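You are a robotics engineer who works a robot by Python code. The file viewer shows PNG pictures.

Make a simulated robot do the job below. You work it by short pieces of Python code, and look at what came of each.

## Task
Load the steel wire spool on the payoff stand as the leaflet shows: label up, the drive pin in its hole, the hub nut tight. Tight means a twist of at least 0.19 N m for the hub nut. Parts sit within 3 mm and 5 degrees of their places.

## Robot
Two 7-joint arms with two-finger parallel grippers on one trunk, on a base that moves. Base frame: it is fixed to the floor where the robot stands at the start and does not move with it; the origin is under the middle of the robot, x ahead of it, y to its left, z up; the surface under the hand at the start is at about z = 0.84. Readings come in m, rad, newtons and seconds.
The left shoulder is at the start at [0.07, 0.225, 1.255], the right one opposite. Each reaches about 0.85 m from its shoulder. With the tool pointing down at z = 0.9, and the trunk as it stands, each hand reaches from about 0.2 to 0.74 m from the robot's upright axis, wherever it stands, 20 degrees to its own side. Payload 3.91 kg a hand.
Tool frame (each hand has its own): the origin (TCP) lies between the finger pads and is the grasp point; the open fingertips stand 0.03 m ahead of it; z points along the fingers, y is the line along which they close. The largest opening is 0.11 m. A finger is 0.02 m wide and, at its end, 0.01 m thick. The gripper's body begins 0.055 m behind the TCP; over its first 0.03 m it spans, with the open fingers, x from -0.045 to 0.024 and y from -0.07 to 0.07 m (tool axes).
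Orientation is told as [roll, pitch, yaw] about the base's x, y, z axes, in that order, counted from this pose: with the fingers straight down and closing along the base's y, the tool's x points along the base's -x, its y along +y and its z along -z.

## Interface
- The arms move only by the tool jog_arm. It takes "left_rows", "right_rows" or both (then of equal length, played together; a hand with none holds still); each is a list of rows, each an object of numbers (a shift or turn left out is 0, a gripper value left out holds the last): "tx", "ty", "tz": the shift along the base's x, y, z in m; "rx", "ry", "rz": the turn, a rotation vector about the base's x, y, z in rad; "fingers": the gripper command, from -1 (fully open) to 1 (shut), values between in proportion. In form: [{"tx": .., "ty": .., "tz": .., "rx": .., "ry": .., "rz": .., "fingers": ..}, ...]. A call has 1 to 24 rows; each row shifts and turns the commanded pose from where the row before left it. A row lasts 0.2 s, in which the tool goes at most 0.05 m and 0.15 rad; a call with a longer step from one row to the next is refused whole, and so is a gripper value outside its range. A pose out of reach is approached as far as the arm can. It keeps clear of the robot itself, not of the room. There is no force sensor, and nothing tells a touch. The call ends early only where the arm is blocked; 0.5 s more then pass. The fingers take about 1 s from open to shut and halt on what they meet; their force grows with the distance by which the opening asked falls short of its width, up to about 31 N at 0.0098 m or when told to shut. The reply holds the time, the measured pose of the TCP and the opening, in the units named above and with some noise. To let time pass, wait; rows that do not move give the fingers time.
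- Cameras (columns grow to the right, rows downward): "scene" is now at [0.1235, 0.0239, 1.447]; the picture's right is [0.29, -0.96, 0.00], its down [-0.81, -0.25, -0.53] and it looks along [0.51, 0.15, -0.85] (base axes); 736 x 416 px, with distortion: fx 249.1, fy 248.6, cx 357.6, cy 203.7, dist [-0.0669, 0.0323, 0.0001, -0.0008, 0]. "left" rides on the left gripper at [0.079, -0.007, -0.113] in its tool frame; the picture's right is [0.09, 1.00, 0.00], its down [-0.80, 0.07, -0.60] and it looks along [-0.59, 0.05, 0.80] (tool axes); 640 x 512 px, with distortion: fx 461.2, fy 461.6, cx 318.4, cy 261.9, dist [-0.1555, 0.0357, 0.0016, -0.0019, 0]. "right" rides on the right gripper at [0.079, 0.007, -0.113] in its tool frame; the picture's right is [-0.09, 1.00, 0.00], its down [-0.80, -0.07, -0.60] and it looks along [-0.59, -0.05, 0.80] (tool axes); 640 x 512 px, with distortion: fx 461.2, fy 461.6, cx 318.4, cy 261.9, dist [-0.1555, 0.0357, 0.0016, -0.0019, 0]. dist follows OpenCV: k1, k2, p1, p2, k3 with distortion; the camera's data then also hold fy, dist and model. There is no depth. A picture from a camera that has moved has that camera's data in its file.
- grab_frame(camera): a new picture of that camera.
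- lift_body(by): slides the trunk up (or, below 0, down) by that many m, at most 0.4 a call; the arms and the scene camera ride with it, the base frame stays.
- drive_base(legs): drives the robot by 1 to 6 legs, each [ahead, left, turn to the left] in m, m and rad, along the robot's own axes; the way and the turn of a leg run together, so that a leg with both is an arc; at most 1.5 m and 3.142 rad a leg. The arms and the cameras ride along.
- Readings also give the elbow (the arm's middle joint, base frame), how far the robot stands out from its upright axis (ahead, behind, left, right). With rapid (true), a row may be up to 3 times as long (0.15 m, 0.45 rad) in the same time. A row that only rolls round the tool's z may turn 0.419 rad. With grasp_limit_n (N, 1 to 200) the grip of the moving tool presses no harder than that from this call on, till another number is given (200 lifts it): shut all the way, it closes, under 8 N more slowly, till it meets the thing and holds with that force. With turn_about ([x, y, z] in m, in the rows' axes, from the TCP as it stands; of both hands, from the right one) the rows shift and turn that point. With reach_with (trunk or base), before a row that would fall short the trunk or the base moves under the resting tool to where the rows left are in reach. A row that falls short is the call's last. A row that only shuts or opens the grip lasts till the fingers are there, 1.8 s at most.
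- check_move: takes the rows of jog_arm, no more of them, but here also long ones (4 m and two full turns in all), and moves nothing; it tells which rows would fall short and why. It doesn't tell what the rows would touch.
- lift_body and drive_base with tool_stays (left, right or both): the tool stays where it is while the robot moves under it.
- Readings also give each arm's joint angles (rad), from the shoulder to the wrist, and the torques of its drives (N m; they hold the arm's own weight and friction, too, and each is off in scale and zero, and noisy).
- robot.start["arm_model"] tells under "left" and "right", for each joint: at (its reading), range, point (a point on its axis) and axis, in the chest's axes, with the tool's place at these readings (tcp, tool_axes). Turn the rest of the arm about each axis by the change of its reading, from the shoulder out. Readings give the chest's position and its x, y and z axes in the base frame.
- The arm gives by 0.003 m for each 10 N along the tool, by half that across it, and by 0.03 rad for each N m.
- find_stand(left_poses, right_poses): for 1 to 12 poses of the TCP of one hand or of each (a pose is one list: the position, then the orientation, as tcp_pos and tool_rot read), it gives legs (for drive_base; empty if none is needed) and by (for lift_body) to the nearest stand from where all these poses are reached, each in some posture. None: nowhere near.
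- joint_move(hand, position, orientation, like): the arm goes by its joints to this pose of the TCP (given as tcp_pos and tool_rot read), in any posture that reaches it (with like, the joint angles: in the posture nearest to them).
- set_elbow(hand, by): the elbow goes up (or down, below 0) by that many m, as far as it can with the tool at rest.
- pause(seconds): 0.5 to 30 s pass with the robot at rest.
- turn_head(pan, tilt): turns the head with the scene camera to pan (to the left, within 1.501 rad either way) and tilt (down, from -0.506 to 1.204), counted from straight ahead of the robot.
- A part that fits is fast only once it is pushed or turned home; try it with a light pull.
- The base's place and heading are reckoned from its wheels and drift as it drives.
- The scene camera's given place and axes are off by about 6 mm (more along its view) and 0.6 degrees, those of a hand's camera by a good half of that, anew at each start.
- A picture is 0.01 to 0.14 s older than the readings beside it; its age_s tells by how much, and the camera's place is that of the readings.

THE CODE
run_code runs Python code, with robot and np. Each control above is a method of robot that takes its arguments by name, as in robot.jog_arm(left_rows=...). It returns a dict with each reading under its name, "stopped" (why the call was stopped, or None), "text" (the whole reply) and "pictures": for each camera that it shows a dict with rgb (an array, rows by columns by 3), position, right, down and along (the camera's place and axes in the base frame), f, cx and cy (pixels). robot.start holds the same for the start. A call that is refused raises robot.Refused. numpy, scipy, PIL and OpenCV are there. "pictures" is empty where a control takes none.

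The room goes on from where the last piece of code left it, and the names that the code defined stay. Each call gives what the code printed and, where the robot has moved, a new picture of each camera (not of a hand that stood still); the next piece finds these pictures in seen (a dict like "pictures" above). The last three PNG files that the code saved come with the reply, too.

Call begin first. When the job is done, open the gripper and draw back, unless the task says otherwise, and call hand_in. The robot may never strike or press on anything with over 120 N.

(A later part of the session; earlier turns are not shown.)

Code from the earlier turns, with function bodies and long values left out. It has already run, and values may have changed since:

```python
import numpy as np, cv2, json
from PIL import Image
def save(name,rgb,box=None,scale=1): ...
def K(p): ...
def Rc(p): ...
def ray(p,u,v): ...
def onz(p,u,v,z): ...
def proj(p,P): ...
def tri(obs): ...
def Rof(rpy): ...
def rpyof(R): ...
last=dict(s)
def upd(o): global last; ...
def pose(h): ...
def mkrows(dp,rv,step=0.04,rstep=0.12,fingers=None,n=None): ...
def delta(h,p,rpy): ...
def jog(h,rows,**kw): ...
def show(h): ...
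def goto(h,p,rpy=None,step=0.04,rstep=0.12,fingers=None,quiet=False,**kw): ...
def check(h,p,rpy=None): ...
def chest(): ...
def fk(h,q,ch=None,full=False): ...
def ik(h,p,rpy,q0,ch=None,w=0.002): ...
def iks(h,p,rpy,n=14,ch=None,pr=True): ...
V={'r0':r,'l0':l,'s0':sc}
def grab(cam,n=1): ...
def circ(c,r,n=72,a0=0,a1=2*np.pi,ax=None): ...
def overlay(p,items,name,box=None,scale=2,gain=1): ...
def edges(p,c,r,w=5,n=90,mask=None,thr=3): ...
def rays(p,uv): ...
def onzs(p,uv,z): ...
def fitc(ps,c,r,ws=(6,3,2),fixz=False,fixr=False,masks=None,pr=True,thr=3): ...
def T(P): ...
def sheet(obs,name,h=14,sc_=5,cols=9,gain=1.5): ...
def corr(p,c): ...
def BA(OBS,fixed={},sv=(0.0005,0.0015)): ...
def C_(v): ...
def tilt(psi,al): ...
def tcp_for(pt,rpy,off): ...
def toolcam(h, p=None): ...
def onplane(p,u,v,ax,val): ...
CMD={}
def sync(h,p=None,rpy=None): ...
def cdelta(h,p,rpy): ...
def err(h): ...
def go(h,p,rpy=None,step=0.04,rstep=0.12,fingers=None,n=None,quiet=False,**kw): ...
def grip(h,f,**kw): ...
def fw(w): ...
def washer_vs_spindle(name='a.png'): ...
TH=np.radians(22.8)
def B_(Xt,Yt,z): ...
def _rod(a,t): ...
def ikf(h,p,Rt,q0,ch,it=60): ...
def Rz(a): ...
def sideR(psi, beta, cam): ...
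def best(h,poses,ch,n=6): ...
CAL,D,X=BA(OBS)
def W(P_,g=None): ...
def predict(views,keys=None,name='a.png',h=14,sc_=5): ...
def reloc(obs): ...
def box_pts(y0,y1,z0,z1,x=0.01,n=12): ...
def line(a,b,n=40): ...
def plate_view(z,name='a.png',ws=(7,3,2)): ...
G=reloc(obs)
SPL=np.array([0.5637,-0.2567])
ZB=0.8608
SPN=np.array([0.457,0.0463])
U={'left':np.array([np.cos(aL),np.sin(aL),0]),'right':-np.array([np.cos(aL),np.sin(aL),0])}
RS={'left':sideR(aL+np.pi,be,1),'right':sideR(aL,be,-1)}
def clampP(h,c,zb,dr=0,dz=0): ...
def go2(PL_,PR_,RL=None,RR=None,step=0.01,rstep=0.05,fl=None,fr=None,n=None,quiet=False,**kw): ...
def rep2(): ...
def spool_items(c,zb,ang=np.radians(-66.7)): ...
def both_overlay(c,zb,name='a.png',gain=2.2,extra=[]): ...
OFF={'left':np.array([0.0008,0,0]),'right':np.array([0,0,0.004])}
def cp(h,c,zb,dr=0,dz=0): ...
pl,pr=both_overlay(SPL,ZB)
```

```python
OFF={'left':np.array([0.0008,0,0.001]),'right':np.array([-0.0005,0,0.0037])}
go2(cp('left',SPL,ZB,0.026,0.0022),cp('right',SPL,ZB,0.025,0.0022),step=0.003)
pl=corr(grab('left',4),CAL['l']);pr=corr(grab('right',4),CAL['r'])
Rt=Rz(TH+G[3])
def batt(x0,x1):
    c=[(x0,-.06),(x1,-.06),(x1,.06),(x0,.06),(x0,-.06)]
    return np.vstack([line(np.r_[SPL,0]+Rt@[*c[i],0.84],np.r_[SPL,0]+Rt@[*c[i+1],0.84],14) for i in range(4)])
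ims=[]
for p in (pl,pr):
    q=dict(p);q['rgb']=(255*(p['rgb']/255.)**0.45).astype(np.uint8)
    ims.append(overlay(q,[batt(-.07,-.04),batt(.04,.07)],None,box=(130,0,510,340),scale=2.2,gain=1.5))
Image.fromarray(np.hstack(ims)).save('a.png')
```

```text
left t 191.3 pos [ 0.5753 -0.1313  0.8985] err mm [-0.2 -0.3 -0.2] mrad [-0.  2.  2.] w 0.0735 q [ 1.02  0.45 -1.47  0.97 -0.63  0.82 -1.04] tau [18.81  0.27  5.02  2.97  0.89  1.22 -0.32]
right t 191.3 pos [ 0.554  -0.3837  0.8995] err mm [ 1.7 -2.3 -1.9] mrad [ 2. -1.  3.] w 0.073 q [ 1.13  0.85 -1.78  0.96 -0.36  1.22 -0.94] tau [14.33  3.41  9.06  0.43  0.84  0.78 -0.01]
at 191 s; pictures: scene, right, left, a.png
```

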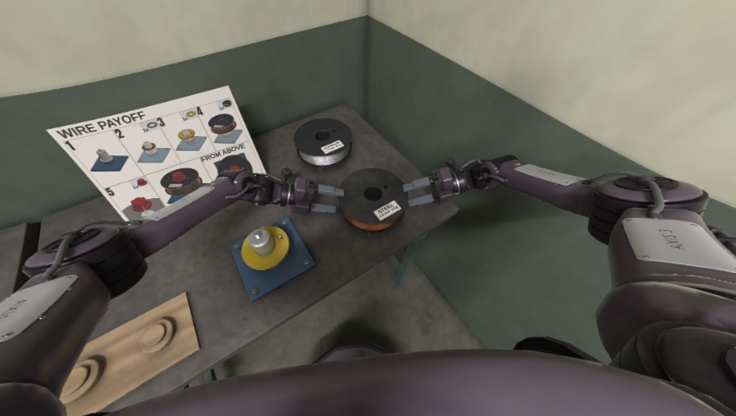

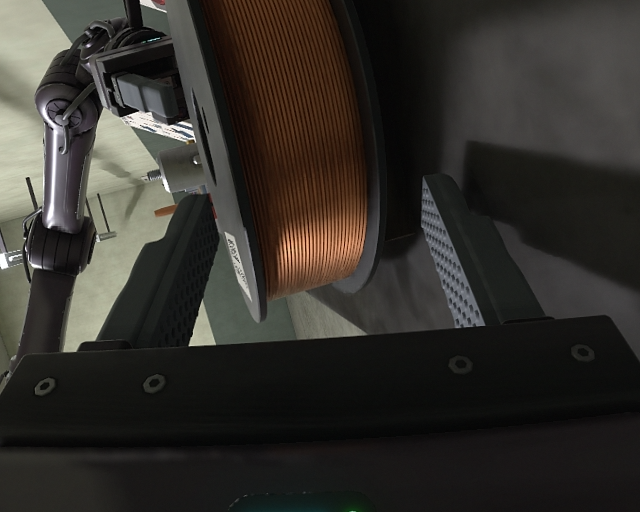

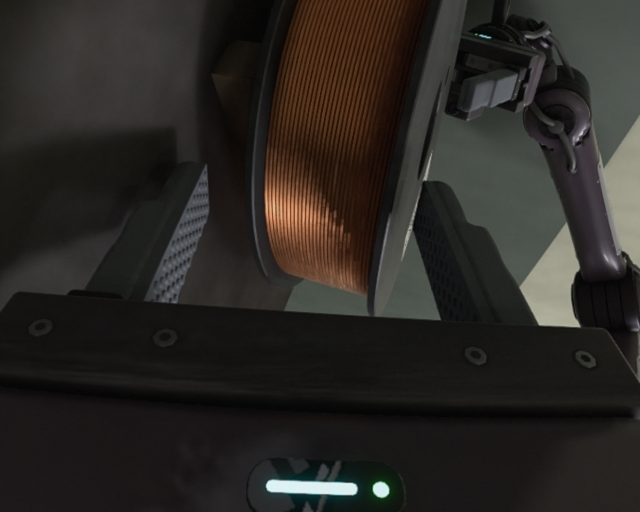

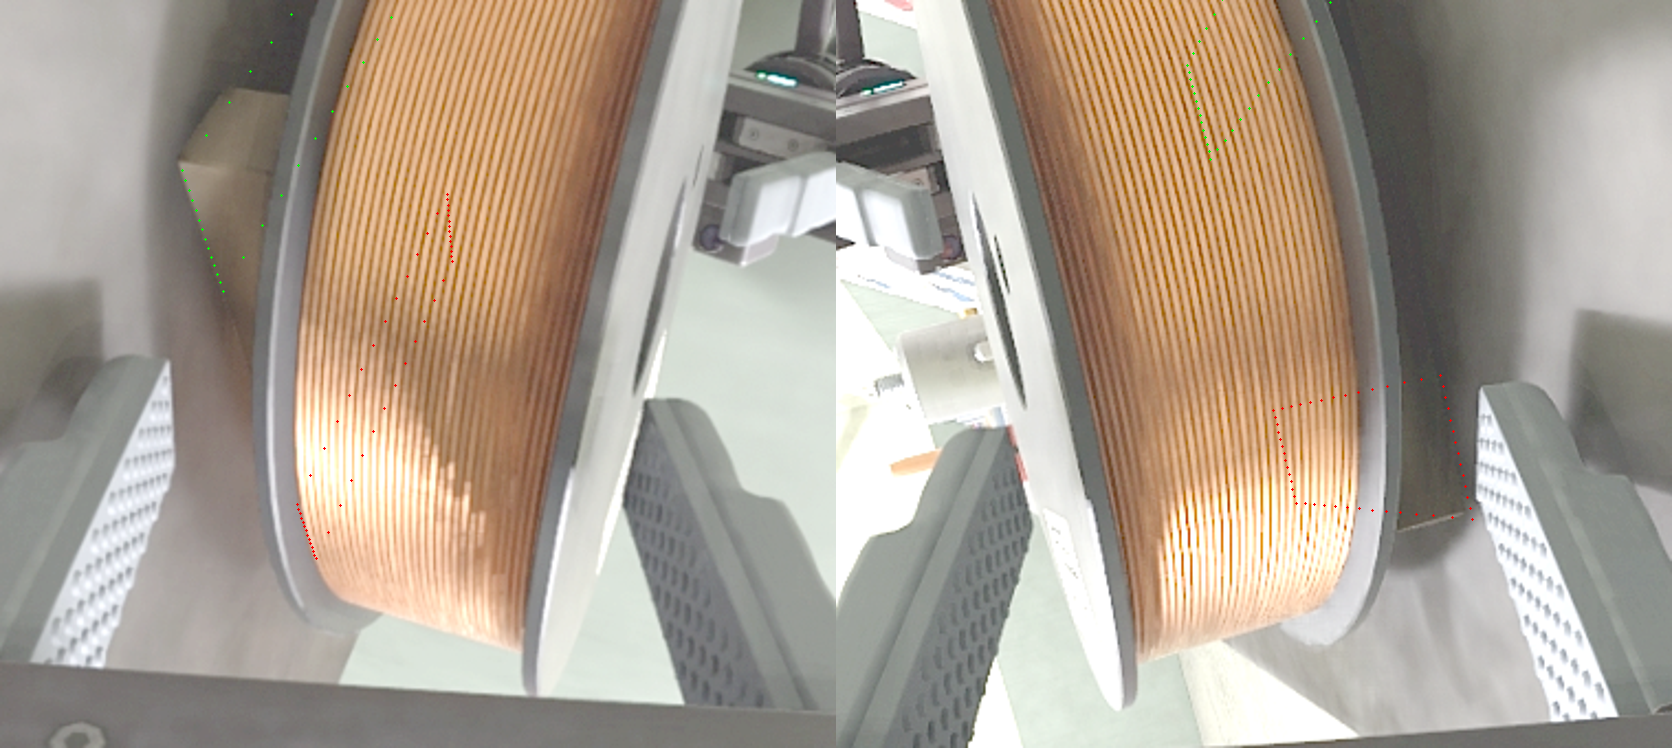

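```python
go2(cp('left',SPL,ZB,0.012,0.0018),cp('right',SPL,ZB,0.011,0.0018),step=0.003)
go2(cp('left',SPL,ZB,0.0,0.0018),cp('right',SPL,ZB,-0.001,0.0018),step=0.003)
pl,pr=both_overlay(SPL,ZB)
```

```text
left t 192.7 pos [ 0.5739 -0.1459  0.8979] err mm [-0.4 -1.  -0.4] mrad [-0.  2.  2.] w 0.0735 q [ 1.02  0.43 -1.47  0.96 -0.62  0.79 -1.03] tau [18.98  0.24  4.98  3.1   0.92  1.26 -0.32]
right t 192.7 pos [ 0.5551 -0.3683  0.8982] err mm [ 1.6 -0.8 -2.8] mrad [ 2. -1.  5.] w 0.073 q [ 1.12  0.84 -1.77  0.99 -0.36  1.18 -0.93] tau [14.67  3.95  9.51  1.07  0.81  0.65  0.02]
left t 194.5 pos [ 0.5731 -0.1573  0.8985] err mm [-0.1 -0.4  0.2] mrad [-0.  2.  2.] w 0.0735 q [ 1.02  0.41 -1.46  0.96 -0.61  0.78 -1.02] tau [18.32  0.56  5.32  3.77  0.9   1.04 -0.32]
right t 194.5 pos [ 0.5564 -0.3564  0.8988] err mm [ 1.8 -0.9 -2.2] mrad [ 2. -1.  5.] w 0.073 q [ 1.12  0.84 -1.75  1.02 -0.36  1.15 -0.92] tau [14.75  3.99  9.36  1.    0.86  0.7   0.  ]
at 194 s; pictures: scene, right, left, a.png
```

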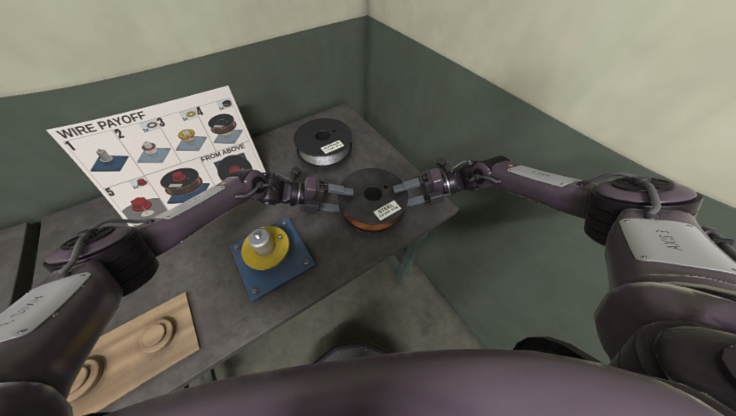

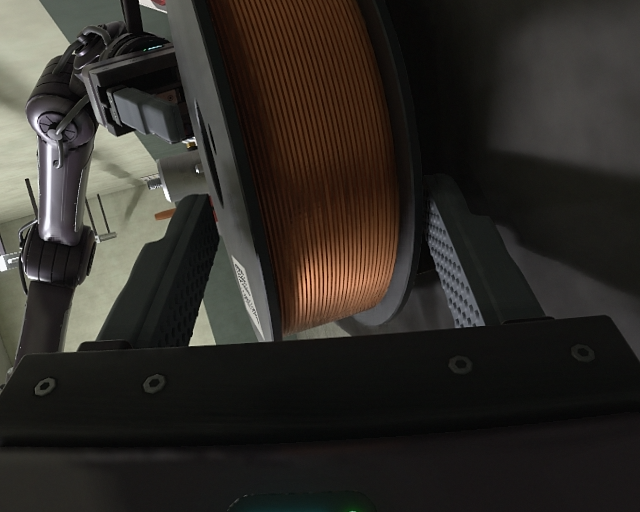

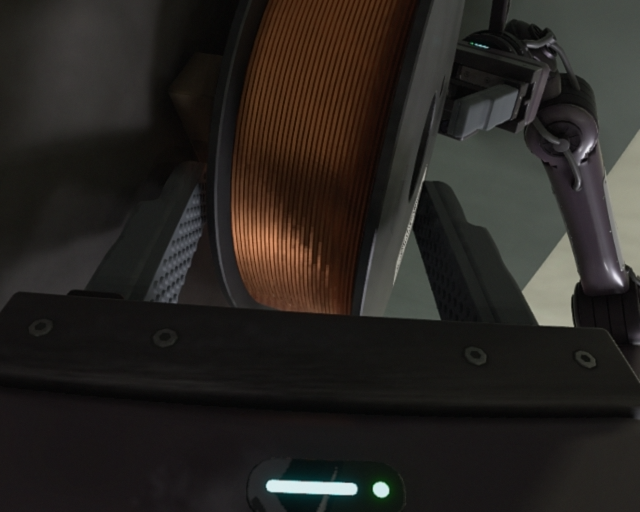

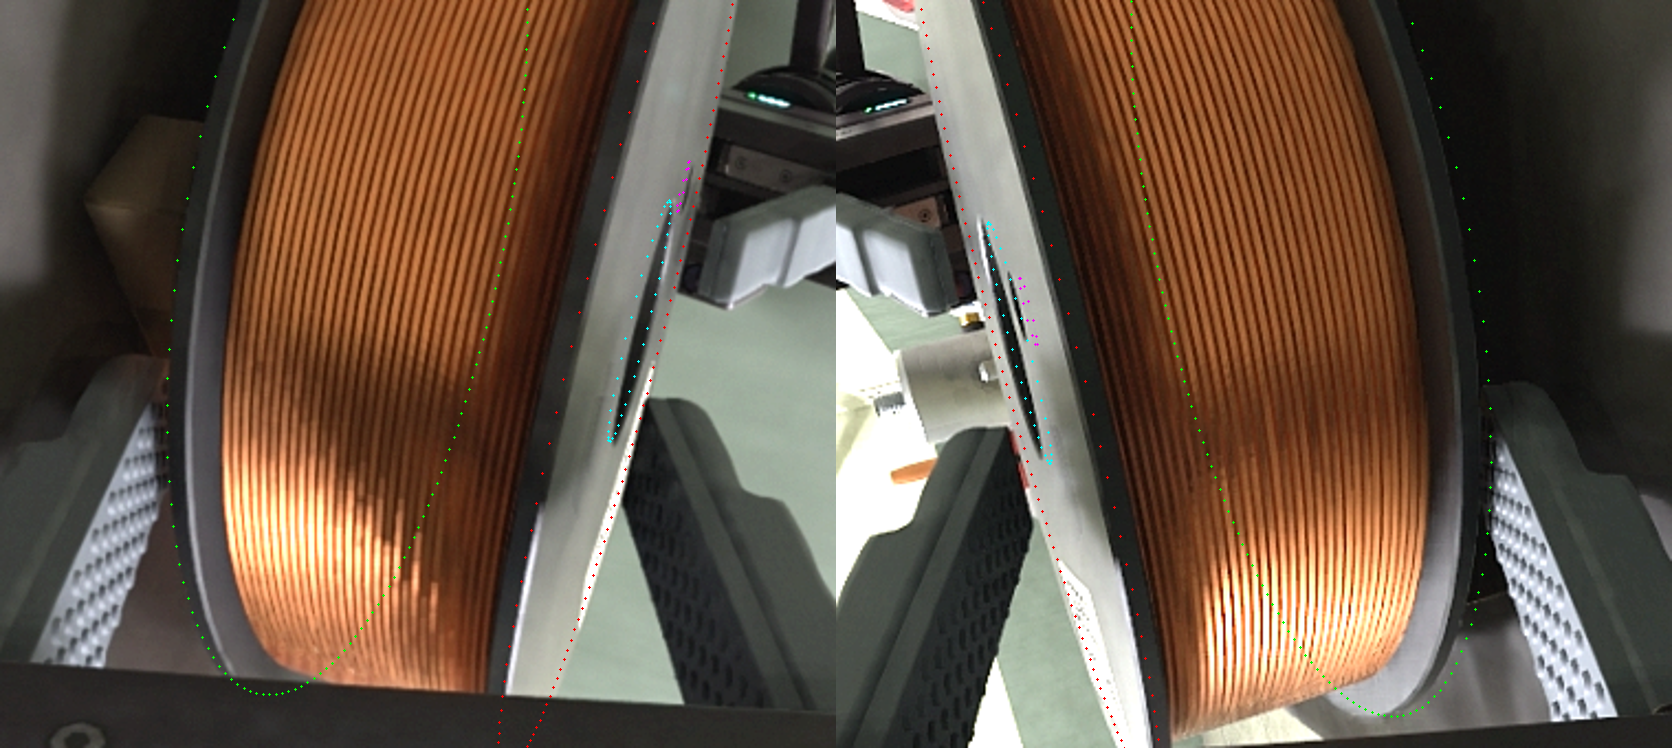

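```python
go2(cp('left',SPL,ZB,-0.002,0.0012),cp('right',SPL,ZB,-0.003,0.0012),n=1)
o=upd(robot.jog_arm(left_rows=[{'fingers':1}],right_rows=[{'fingers':1}],grasp_limit_n=200));rep2()
pl0,pr0=both_overlay(SPL,ZB,'b.png');P0L,P0R=pose('left'),pose('right')
def both(d,**kw): return go2(CMD['left'][0]+np.array(d),CMD['right'][0]+np.array(d),**kw)
both([0,0,0.006],step=0.002)
both([0,0,0.008],step=0.002)
pl1,pr1=both_overlay(SPL,ZB+0.008)
print(last['chest position'],last['chest axes'])
```

```text
left t 194.9 pos [ 0.5727 -0.1592  0.8981] err mm [-0.4 -0.3  0.4] mrad [-0.  2.  2.] w 0.0735 q [ 1.01  0.41 -1.46  0.97 -0.61  0.77 -1.02] tau [18.62  0.64  5.33  3.62  0.96  1.05 -0.33]
right t 194.9 pos [ 0.5554 -0.3548  0.9003] err mm [ 0.7 -1.3 -0.1] mrad [ 2. -1.  5.] w 0.073 q [ 1.12  0.84 -1.75  1.02 -0.36  1.14 -0.92] tau [14.4   2.99  9.53  1.24  0.88  0.62  0.01]
left t 196.2 pos [ 0.5715 -0.1579  0.8964] err mm [-1.6  1.  -1.3] mrad [-12.   2.  -0.] w 0.0645 q [ 1.    0.41 -1.46  0.96 -0.6   0.78 -1.02] tau [21.32 -1.19  6.48  5.29  1.23  1.48 -0.23]
right t 196.2 pos [ 0.5557 -0.3555  0.8973] err mm [ 1.  -2.  -3.1] mrad [11. -0. -5.] w 0.0644 q [ 1.1   0.84 -1.74  1.02 -0.35  1.14 -0.92] tau [17.68  2.3  12.79  3.14  1.28  1.96  0.09]
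left t 197.2 pos [ 0.5715 -0.158   0.8964] err mm [-1.6  0.9 -7.3] mrad [-16.   5.  -0.] w 0.0645 q [ 1.    0.42 -1.45  0.98 -0.6   0.77 -1.02] tau [26.86 -2.02 11.11  7.83  2.64  4.02 -0.17]
right t 197.2 pos [ 0.556  -0.3557  0.8974] err mm [ 1.3 -2.2 -9. ] mrad [11. -1. -5.] w 0.0644 q [ 1.1   0.86 -1.74  1.04 -0.35  1.14 -0.92] tau [26.06  3.45 20.5   4.33  2.47  4.02  0.24]
left t 198.8 pos [ 0.5739 -0.1592  0.9092] err mm [ 0.8 -0.3 -2.5] mrad [-21.  11.   2.] w 0.0648 q [ 1.01  0.44 -1.43  1.03 -0.61  0.76 -1.  ] tau [30.86 -2.73 12.82  9.03  3.15  4.9  -0.38]
right t 198.8 pos [ 0.5571 -0.356   0.9113] err mm [ 2.4 -2.5 -3.1] mrad [ 9.  4. -6.] w 0.0641 q [ 1.13  0.89 -1.73  1.1  -0.37  1.11 -0.9 ] tau [26.71  2.66 22.9   5.07  3.    4.82 -0.02]
[0.027, -0.1163, 1.2855] [[0.9992, -0.0392, -0.0108], [0.0393, 0.9992, 0.0023], [0.0107, -0.0027, 0.9999]]
at 199 s; pictures: scene, right, left, b.png, a.png
```

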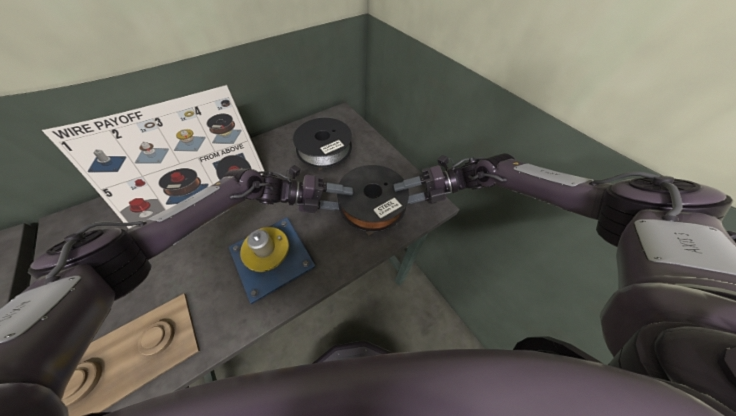

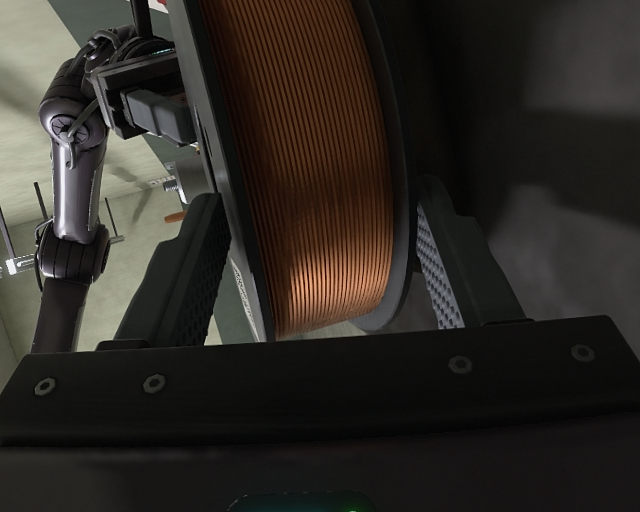

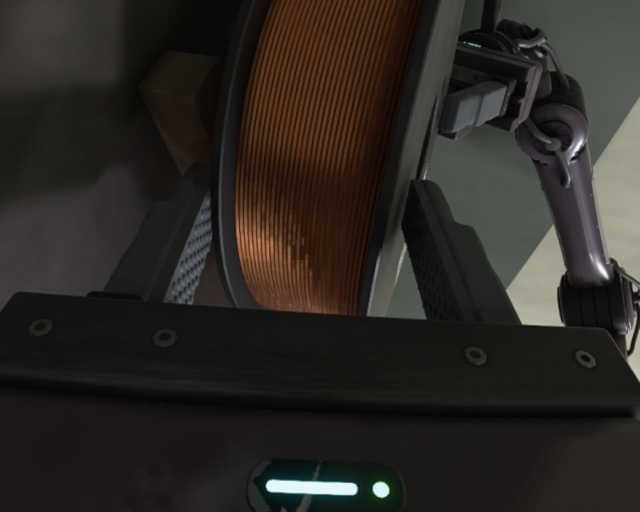

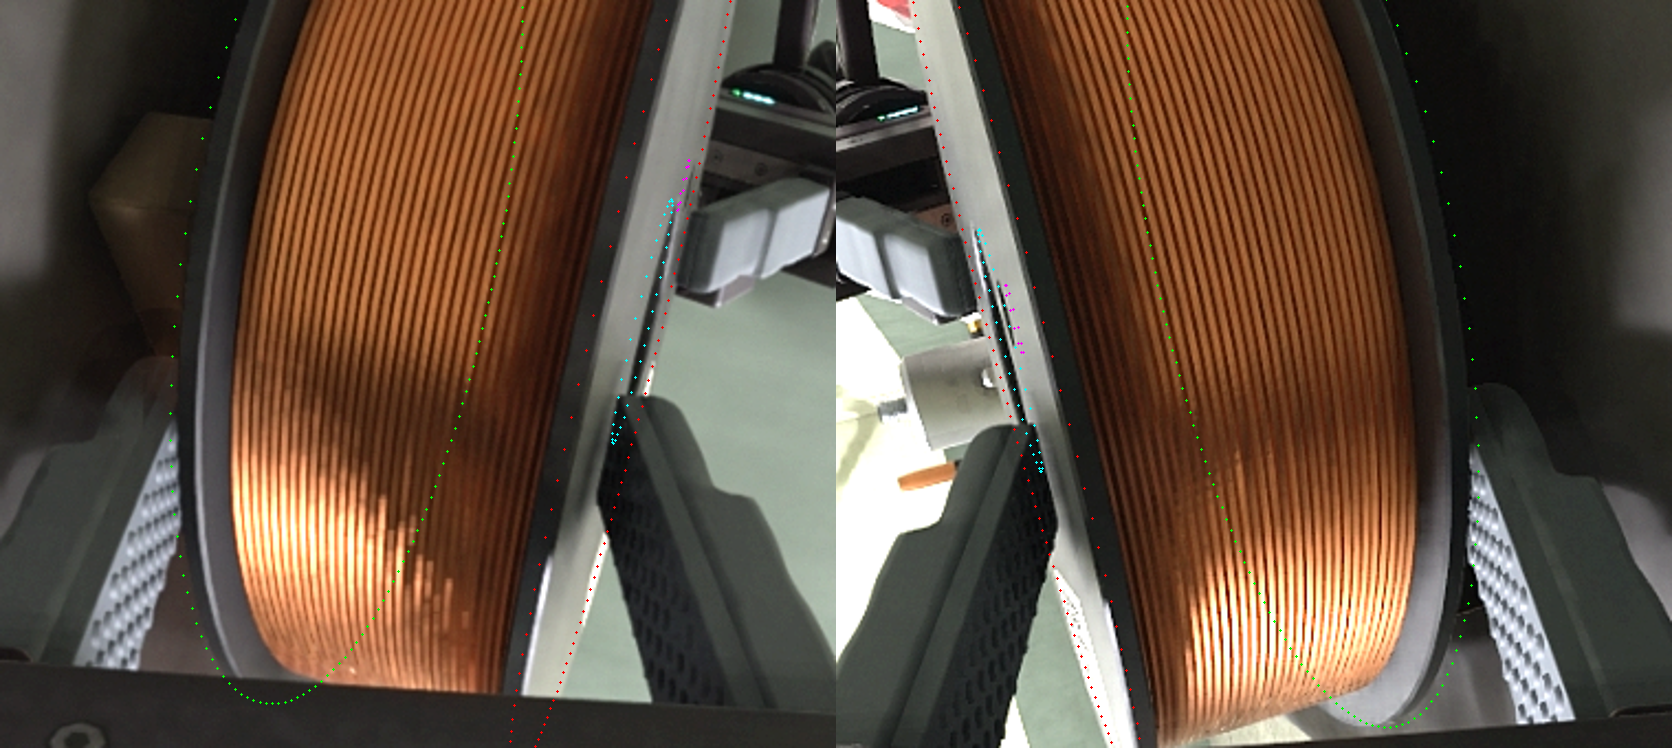

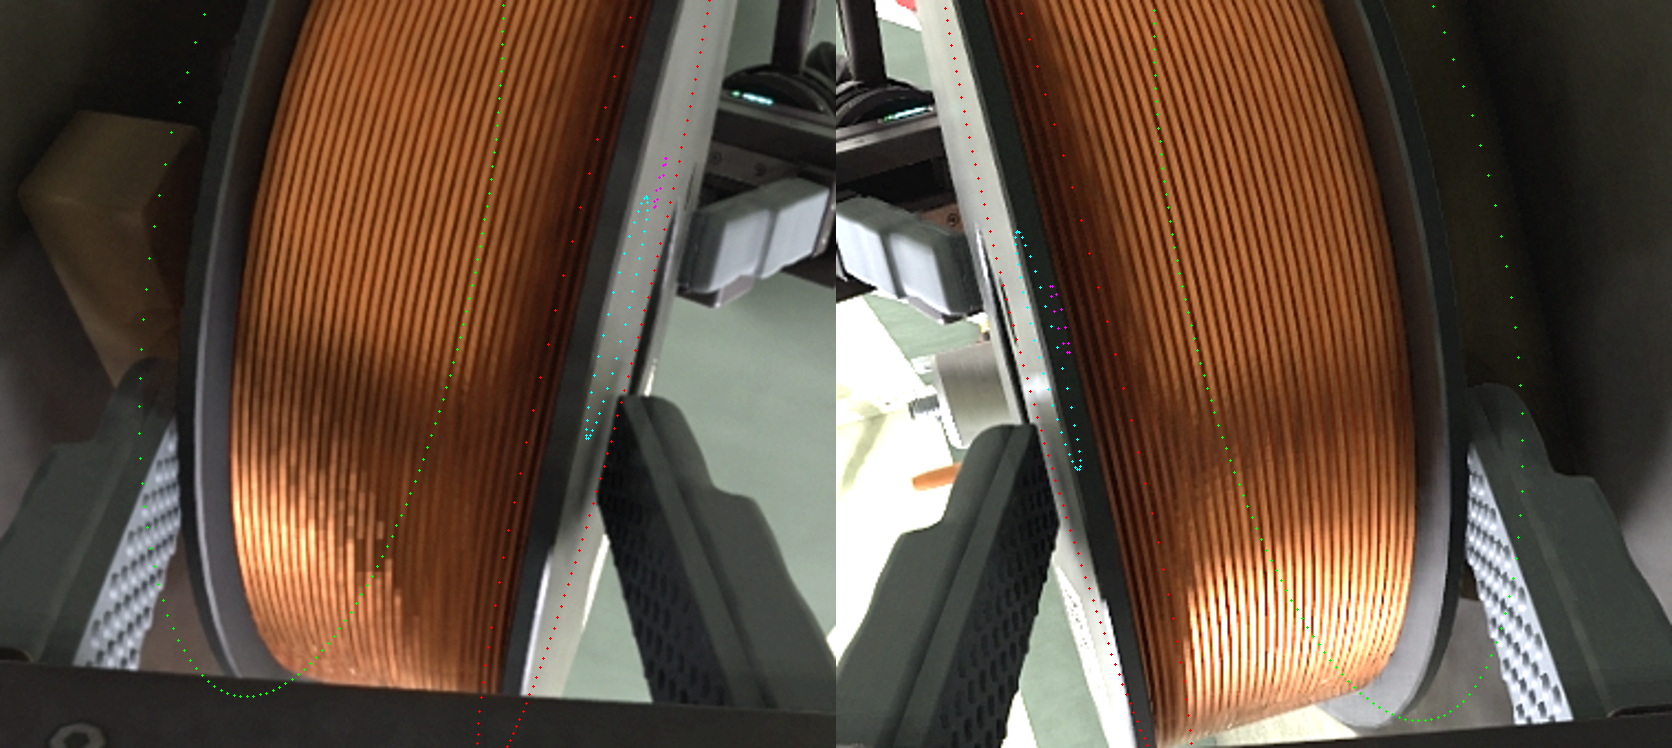

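```python
o=upd(robot.pause(seconds=3));rep2()
pl2,pr2=corr(grab('left',2),CAL['l']),corr(grab('right',2),CAL['r'])
def cmp_(a,b,name):
    ims=[]
    for p,q in zip(a,b):
        g1=cv2.cvtColor(p['rgb'],cv2.COLOR_RGB2GRAY).astype(float);g2=cv2.cvtColor(q['rgb'],cv2.COLOR_RGB2GRAY).astype(float)
        im=np.stack([g1/g1[:340,130:510].mean(),g2/g2[:340,130:510].mean(),g2/g2[:340,130:510].mean()],2)[:340,130:510]
        ims.append(cv2.resize(np.clip(im**0.7*110,0,255).astype(np.uint8),None,fx=2,fy=2,interpolation=cv2.INTER_CUBIC))
    Image.fromarray(np.hstack(ims)).save(name)
cmp_((pl0,pr0),(pl2,pr2),'a.png')
if abs(last['left_width']-0.0648)<0.001 and abs(last['right_width']-0.0641)<0.001:
    both([0,0,0.04],step=0.005)
    both([0,0,0.082],step=0.008)
```

```text
left t 201.8 pos [ 0.5738 -0.1593  0.9095] err mm [ 0.7 -0.4 -2.2] mrad [-22.   9.  -0.] w 0.0648 q [ 1.01  0.44 -1.43  1.03 -0.61  0.76 -1.  ] tau [30.82 -2.72 13.35  9.73  3.37  5.18 -0.36]
right t 201.8 pos [ 0.557  -0.3561  0.9114] err mm [ 2.3 -2.6 -3. ] mrad [ 9.  4. -6.] w 0.0641 q [ 1.13  0.89 -1.72  1.1  -0.37  1.11 -0.9 ] tau [26.47  2.25 22.75  5.44  2.94  4.69  0.02]
left t 204.8 pos [ 0.5716 -0.1574  0.951 ] err mm [-1.5  1.5 -0.7] mrad [-22.   9.  -4.] w 0.0648 q [ 1.04  0.52 -1.38  1.17 -0.65  0.7  -0.94] tau [31.57 -2.11 14.49  8.69  3.88  4.65 -0.3 ]
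right t 204.8 pos [ 0.5556 -0.3547  0.9523] err mm [ 0.9 -1.2 -2.1] mrad [ 13.   3. -11.] w 0.0641 q [ 1.19  0.98 -1.7   1.24 -0.42  1.07 -0.87] tau [25.16  1.92 23.9   5.45  3.1   4.78 -0.05]
left t 207.4 pos [ 0.5742 -0.1598  1.0339] err mm [ 1.1 -0.9  0.2] mrad [-14.  10.  -3.] w 0.0649 q [ 1.12  0.6  -1.29  1.35 -0.73  0.64 -0.81] tau [31.78 -2.03 16.39  7.96  4.99  4.4  -0.35]
right t 207.4 pos [ 0.5561 -0.3557  1.0339] err mm [ 1.4 -2.2 -2.5] mrad [ 13.   7. -12.] w 0.0641 q [ 1.34  1.1  -1.66  1.4  -0.53  1.04 -0.8 ] tau [25.45  0.9  26.    5.59  3.22  4.36 -0.01]
at 207 s; pictures: scene, right, left, a.png
```

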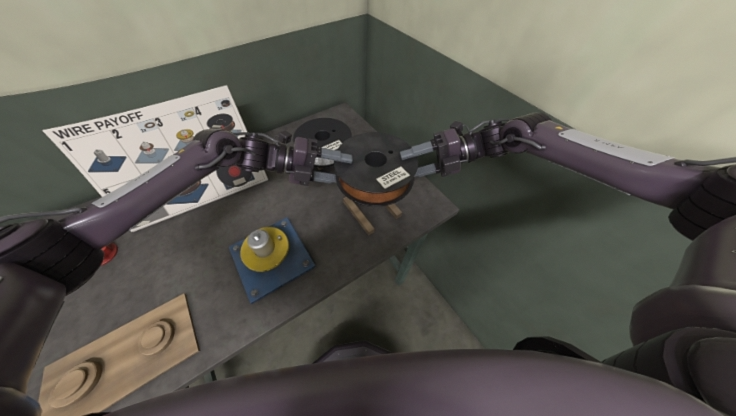

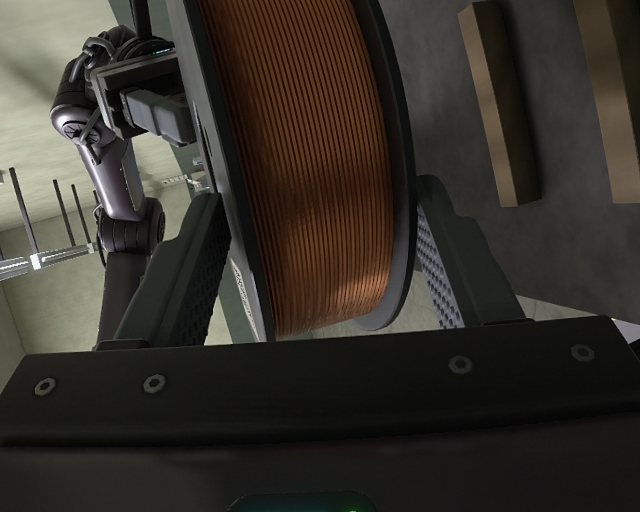

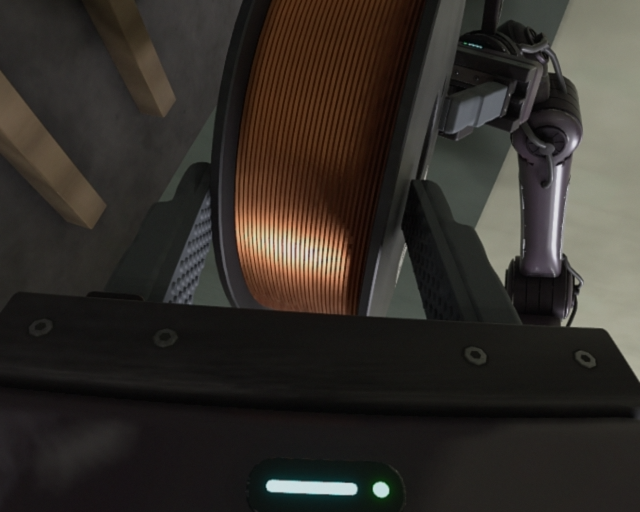

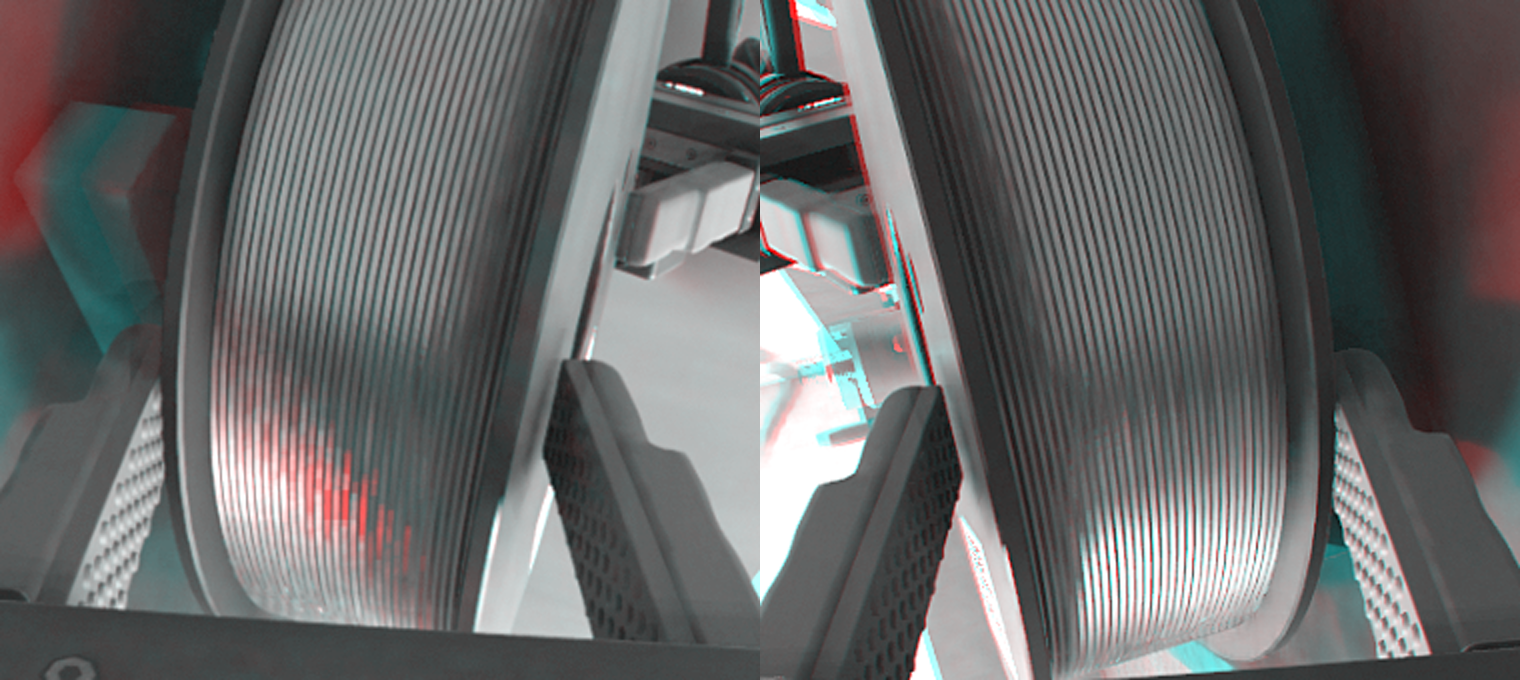

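```python
both([0,0,0.006],n=2,quiet=True)
dC=np.r_[SPN-SPL,0]
o=robot.check_move(left_rows=mkrows(dC,np.zeros(3),n=10)+mkrows(np.array([0,0,-0.105]),np.zeros(3),n=4),right_rows=mkrows(dC,np.zeros(3),n=10)+mkrows(np.array([0,0,-0.105]),np.zeros(3),n=4));print(o['text'])
def both_smooth(d,n,ang=0.0,**kw):
    # eased rigid move of both hands (shift d, turn ang about the upright through their middle)
    d=np.array(d,float);c=(CMD['left'][0]+CMD['right'][0])/2
    sN=(1-np.cos(np.linspace(0,np.pi,n+1)))/2;rows={}
    for h in U:
        P_=[c+d*s_+Rz(ang*s_)@(CMD[h][0]-c) for s_ in sN]
        rows[h]=[dict(zip(['tx','ty','tz','rz'],[float(x) for x in np.r_[P_[i+1]-P_[i],ang*(sN[i+1]-sN[i])]])) for i in range(n)]
        CMD[h]=(P_[-1],Rz(ang)@CMD[h][1])
    o=upd(robot.jog_arm(left_rows=rows['left'],right_rows=rows['right'],**kw));rep2()
    if o['stopped']: print(o['text']);raise RuntimeError('stopped')
if 'every row' in o['text']: both_smooth(dC*0.5,20)
print(pose('left')[0]-pose('right')[0])
```

```text
every row is in reach
left t 212.5 pos [ 0.5194 -0.007   1.0382] err mm [-0.3  0.4 -1.5] mrad [-20.  12.  -7.] w 0.0649 q [ 1.02  1.03 -1.24  1.6  -0.78  0.82 -0.91] tau [26.7   1.05 15.67  6.83  4.28  4.83 -0.3 ]
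right t 212.5 pos [ 0.5008 -0.2032  1.0414] err mm [-0.6 -1.2 -1. ] mrad [ 10.   5. -16.] w 0.0642 q [ 1.17  1.06 -1.53  1.81 -0.39  0.6  -0.61] tau [22.42 -1.   26.24 11.18  4.96  3.88 -0.03]
[ 0.0186  0.1962 -0.0032]
at 212 s; pictures: scene, right, left
```

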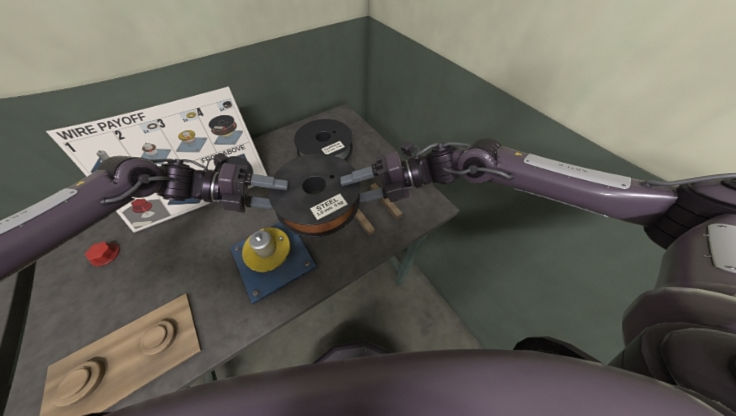

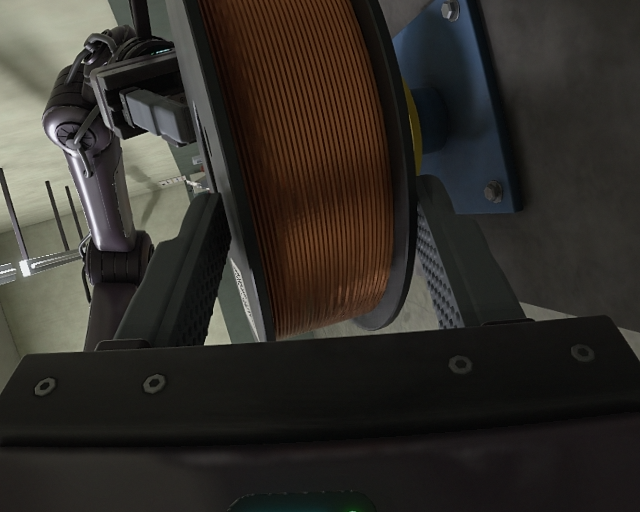

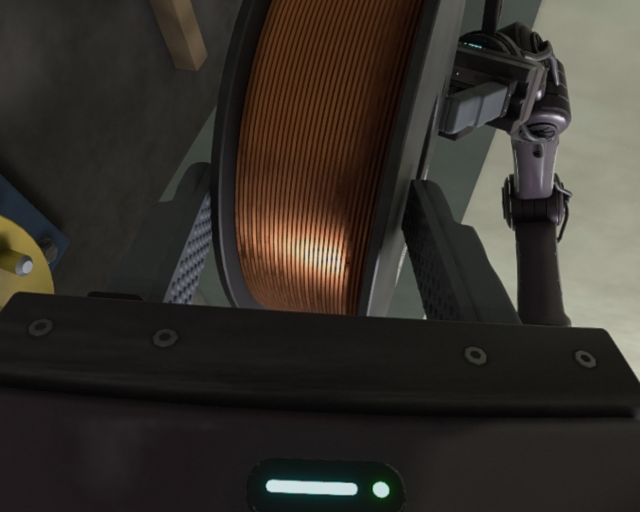

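```python
both_smooth(dC*0.5,20,ang=0.010)
o=upd(robot.pause(seconds=1));rep2()
def stand_items():
    return [circ([*SPN,0.9018],0.06,90),circ([*SPN,0.9555],0.0214,30),circ([*SPN,0.9018],0.025,30),np.array([W(X[k]) for k in X if k[0] in 'bcs']),circ([0.4746,0.0058,0.915],0.003,8)]
def stand_overlay(name='a.png'):
    V['lA']=grab('left',3);V['rA']=grab('right',3);pl=corr(V['lA'],CAL['l']);pr=corr(V['rA'],CAL['r'])
    ims=[overlay(pl,stand_items(),None,box=(0,0,280,330),scale=3,gain=1.8),overlay(pr,stand_items(),None,box=(360,0,640,330),scale=3,gain=1.8)]
    Image.fromarray(np.hstack(ims)).save(name);return pl,pr
pl,pr=stand_overlay()
print((pose('left')[0]+pose('right')[0])/2,'at pick',(P0L[0]+P0R[0])/2,SPL)
```

```text
left t 216.9 pos [0.4661 0.1454 1.0393] err mm [ 0.7  1.2 -0.4] mrad [-18.   3.  -3.] w 0.0649 q [ 1.04  1.35 -1.32  1.6  -0.95  1.09 -1.2 ] tau [21.27  4.23 14.83  5.52  2.28  6.96 -0.26]
right t 216.9 pos [ 0.4479 -0.0501  1.0402] err mm [-1.1  0.5 -2.2] mrad [ 9.  2. -6.] w 0.0642 q [ 1.11  0.77 -1.53  1.93 -0.32  0.22 -0.54] tau [21.15 -5.33 25.24 13.    5.89  3.16 -0.03]
left t 217.9 pos [0.4661 0.1456 1.0394] err mm [ 0.7  1.4 -0.3] mrad [-18.   3.  -3.] w 0.0649 q [ 1.04  1.35 -1.32  1.6  -0.95  1.09 -1.2 ] tau [21.35  3.87 14.53  5.43  2.18  6.77 -0.3 ]
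right t 217.9 pos [ 0.4479 -0.05    1.0403] err mm [-1.1  0.6 -2.1] mrad [ 9.  2. -6.] w 0.0642 q [ 1.11  0.77 -1.53  1.93 -0.32  0.22 -0.54] tau [20.68 -5.08 25.65 13.19  5.84  3.04 -0.04]
[0.457  0.0478 1.0398] at pick [ 0.5636 -0.2567  0.8968] [ 0.5637 -0.2567]
at 218 s; pictures: scene, right, left, a.png
```

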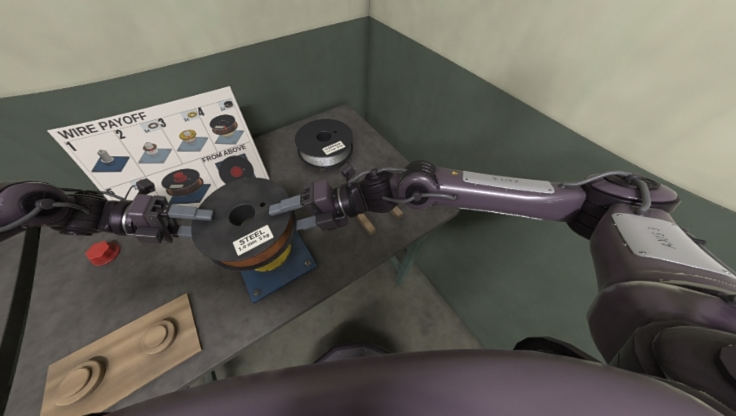

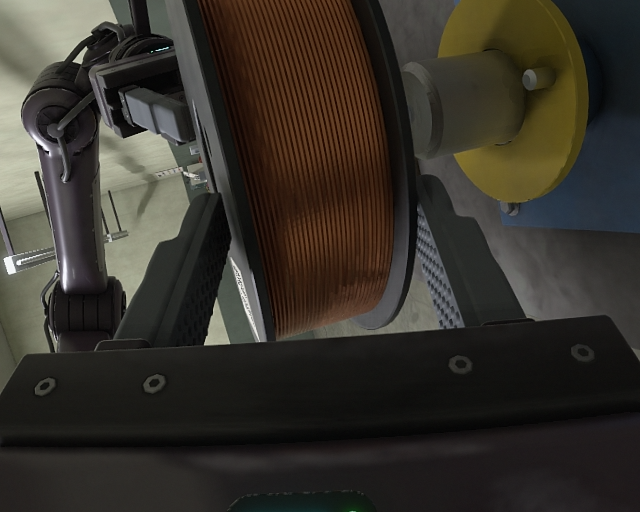

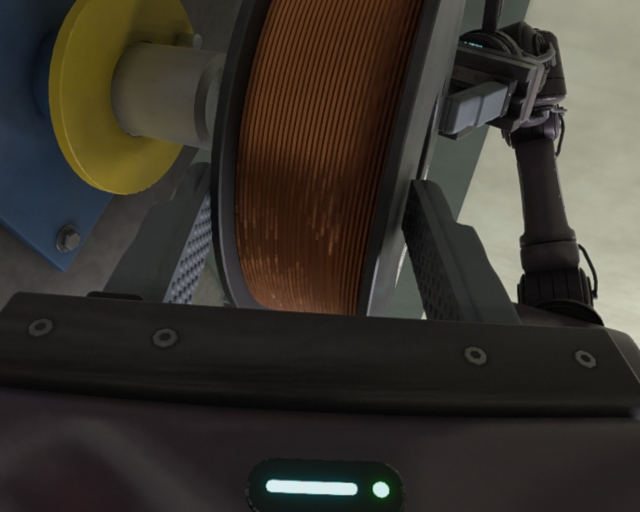

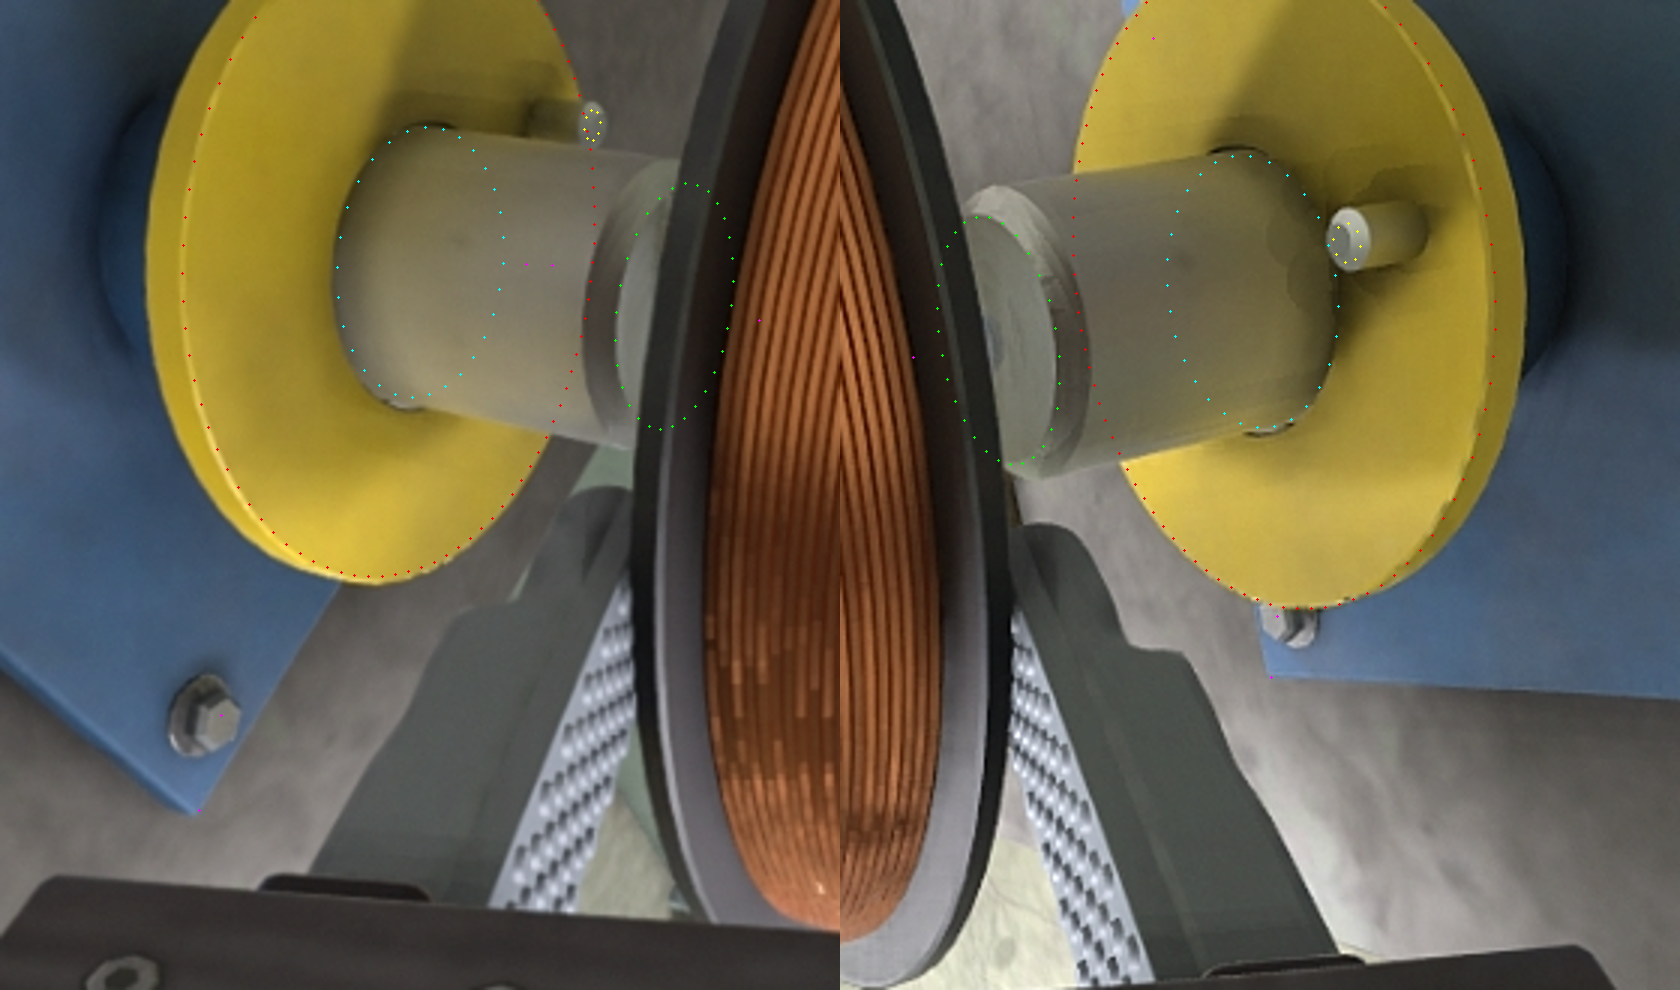

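```python
both([0,-0.0014,-0.028],step=0.005)
mid=(pose('left')[0]+pose('right')[0])/2;zb=mid[2]-0.0345;print(mid,zb,pose('left')[0]-pose('right')[0],P0L[0]-P0R[0])
pl=corr(grab('left',3),CAL['l']);pr=corr(grab('right',3),CAL['r'])
its=spool_items(SPN,zb,np.radians(-66.1))+[circ([*SPN,0.9018],0.06,90)]
ims=[overlay(pl,its,None,box=(60,0,480,340),scale=2.2,gain=2.2),overlay(pr,its,None,box=(160,0,580,340),scale=2.2,gain=2.2)]
Image.fromarray(np.hstack(ims)).save('a.png')
ims=[overlay(pl,its,None,box=(390,60,470,220),scale=6,gain=2.2),overlay(pr,its,None,box=(170,80,250,240),scale=6,gain=1.6)]
Image.fromarray(np.hstack(ims)).save('b.png')
```

```text
left t 219.3 pos [0.4665 0.1446 1.0122] err mm [1.1 1.8 0.5] mrad [-18.   5.  -5.] w 0.0649 q [ 1.01  1.31 -1.35  1.54 -0.93  1.08 -1.25] tau [22.41  4.23 14.36  5.12  1.84  7.08 -0.32]
right t 219.3 pos [ 0.4506 -0.0519  1.0137] err mm [ 1.6  0.1 -0.7] mrad [11.  2. -7.] w 0.0642 q [ 1.06  0.76 -1.56  1.88 -0.29  0.24 -0.59] tau [20.9  -4.56 25.   14.59  5.52  3.3  -0.05]
[0.4586 0.0464 1.013 ] 0.97845 [ 0.0159  0.1965 -0.0015] [ 0.0158  0.1976 -0.0009]
at 219 s; pictures: scene, right, left, a.png, b.png
```

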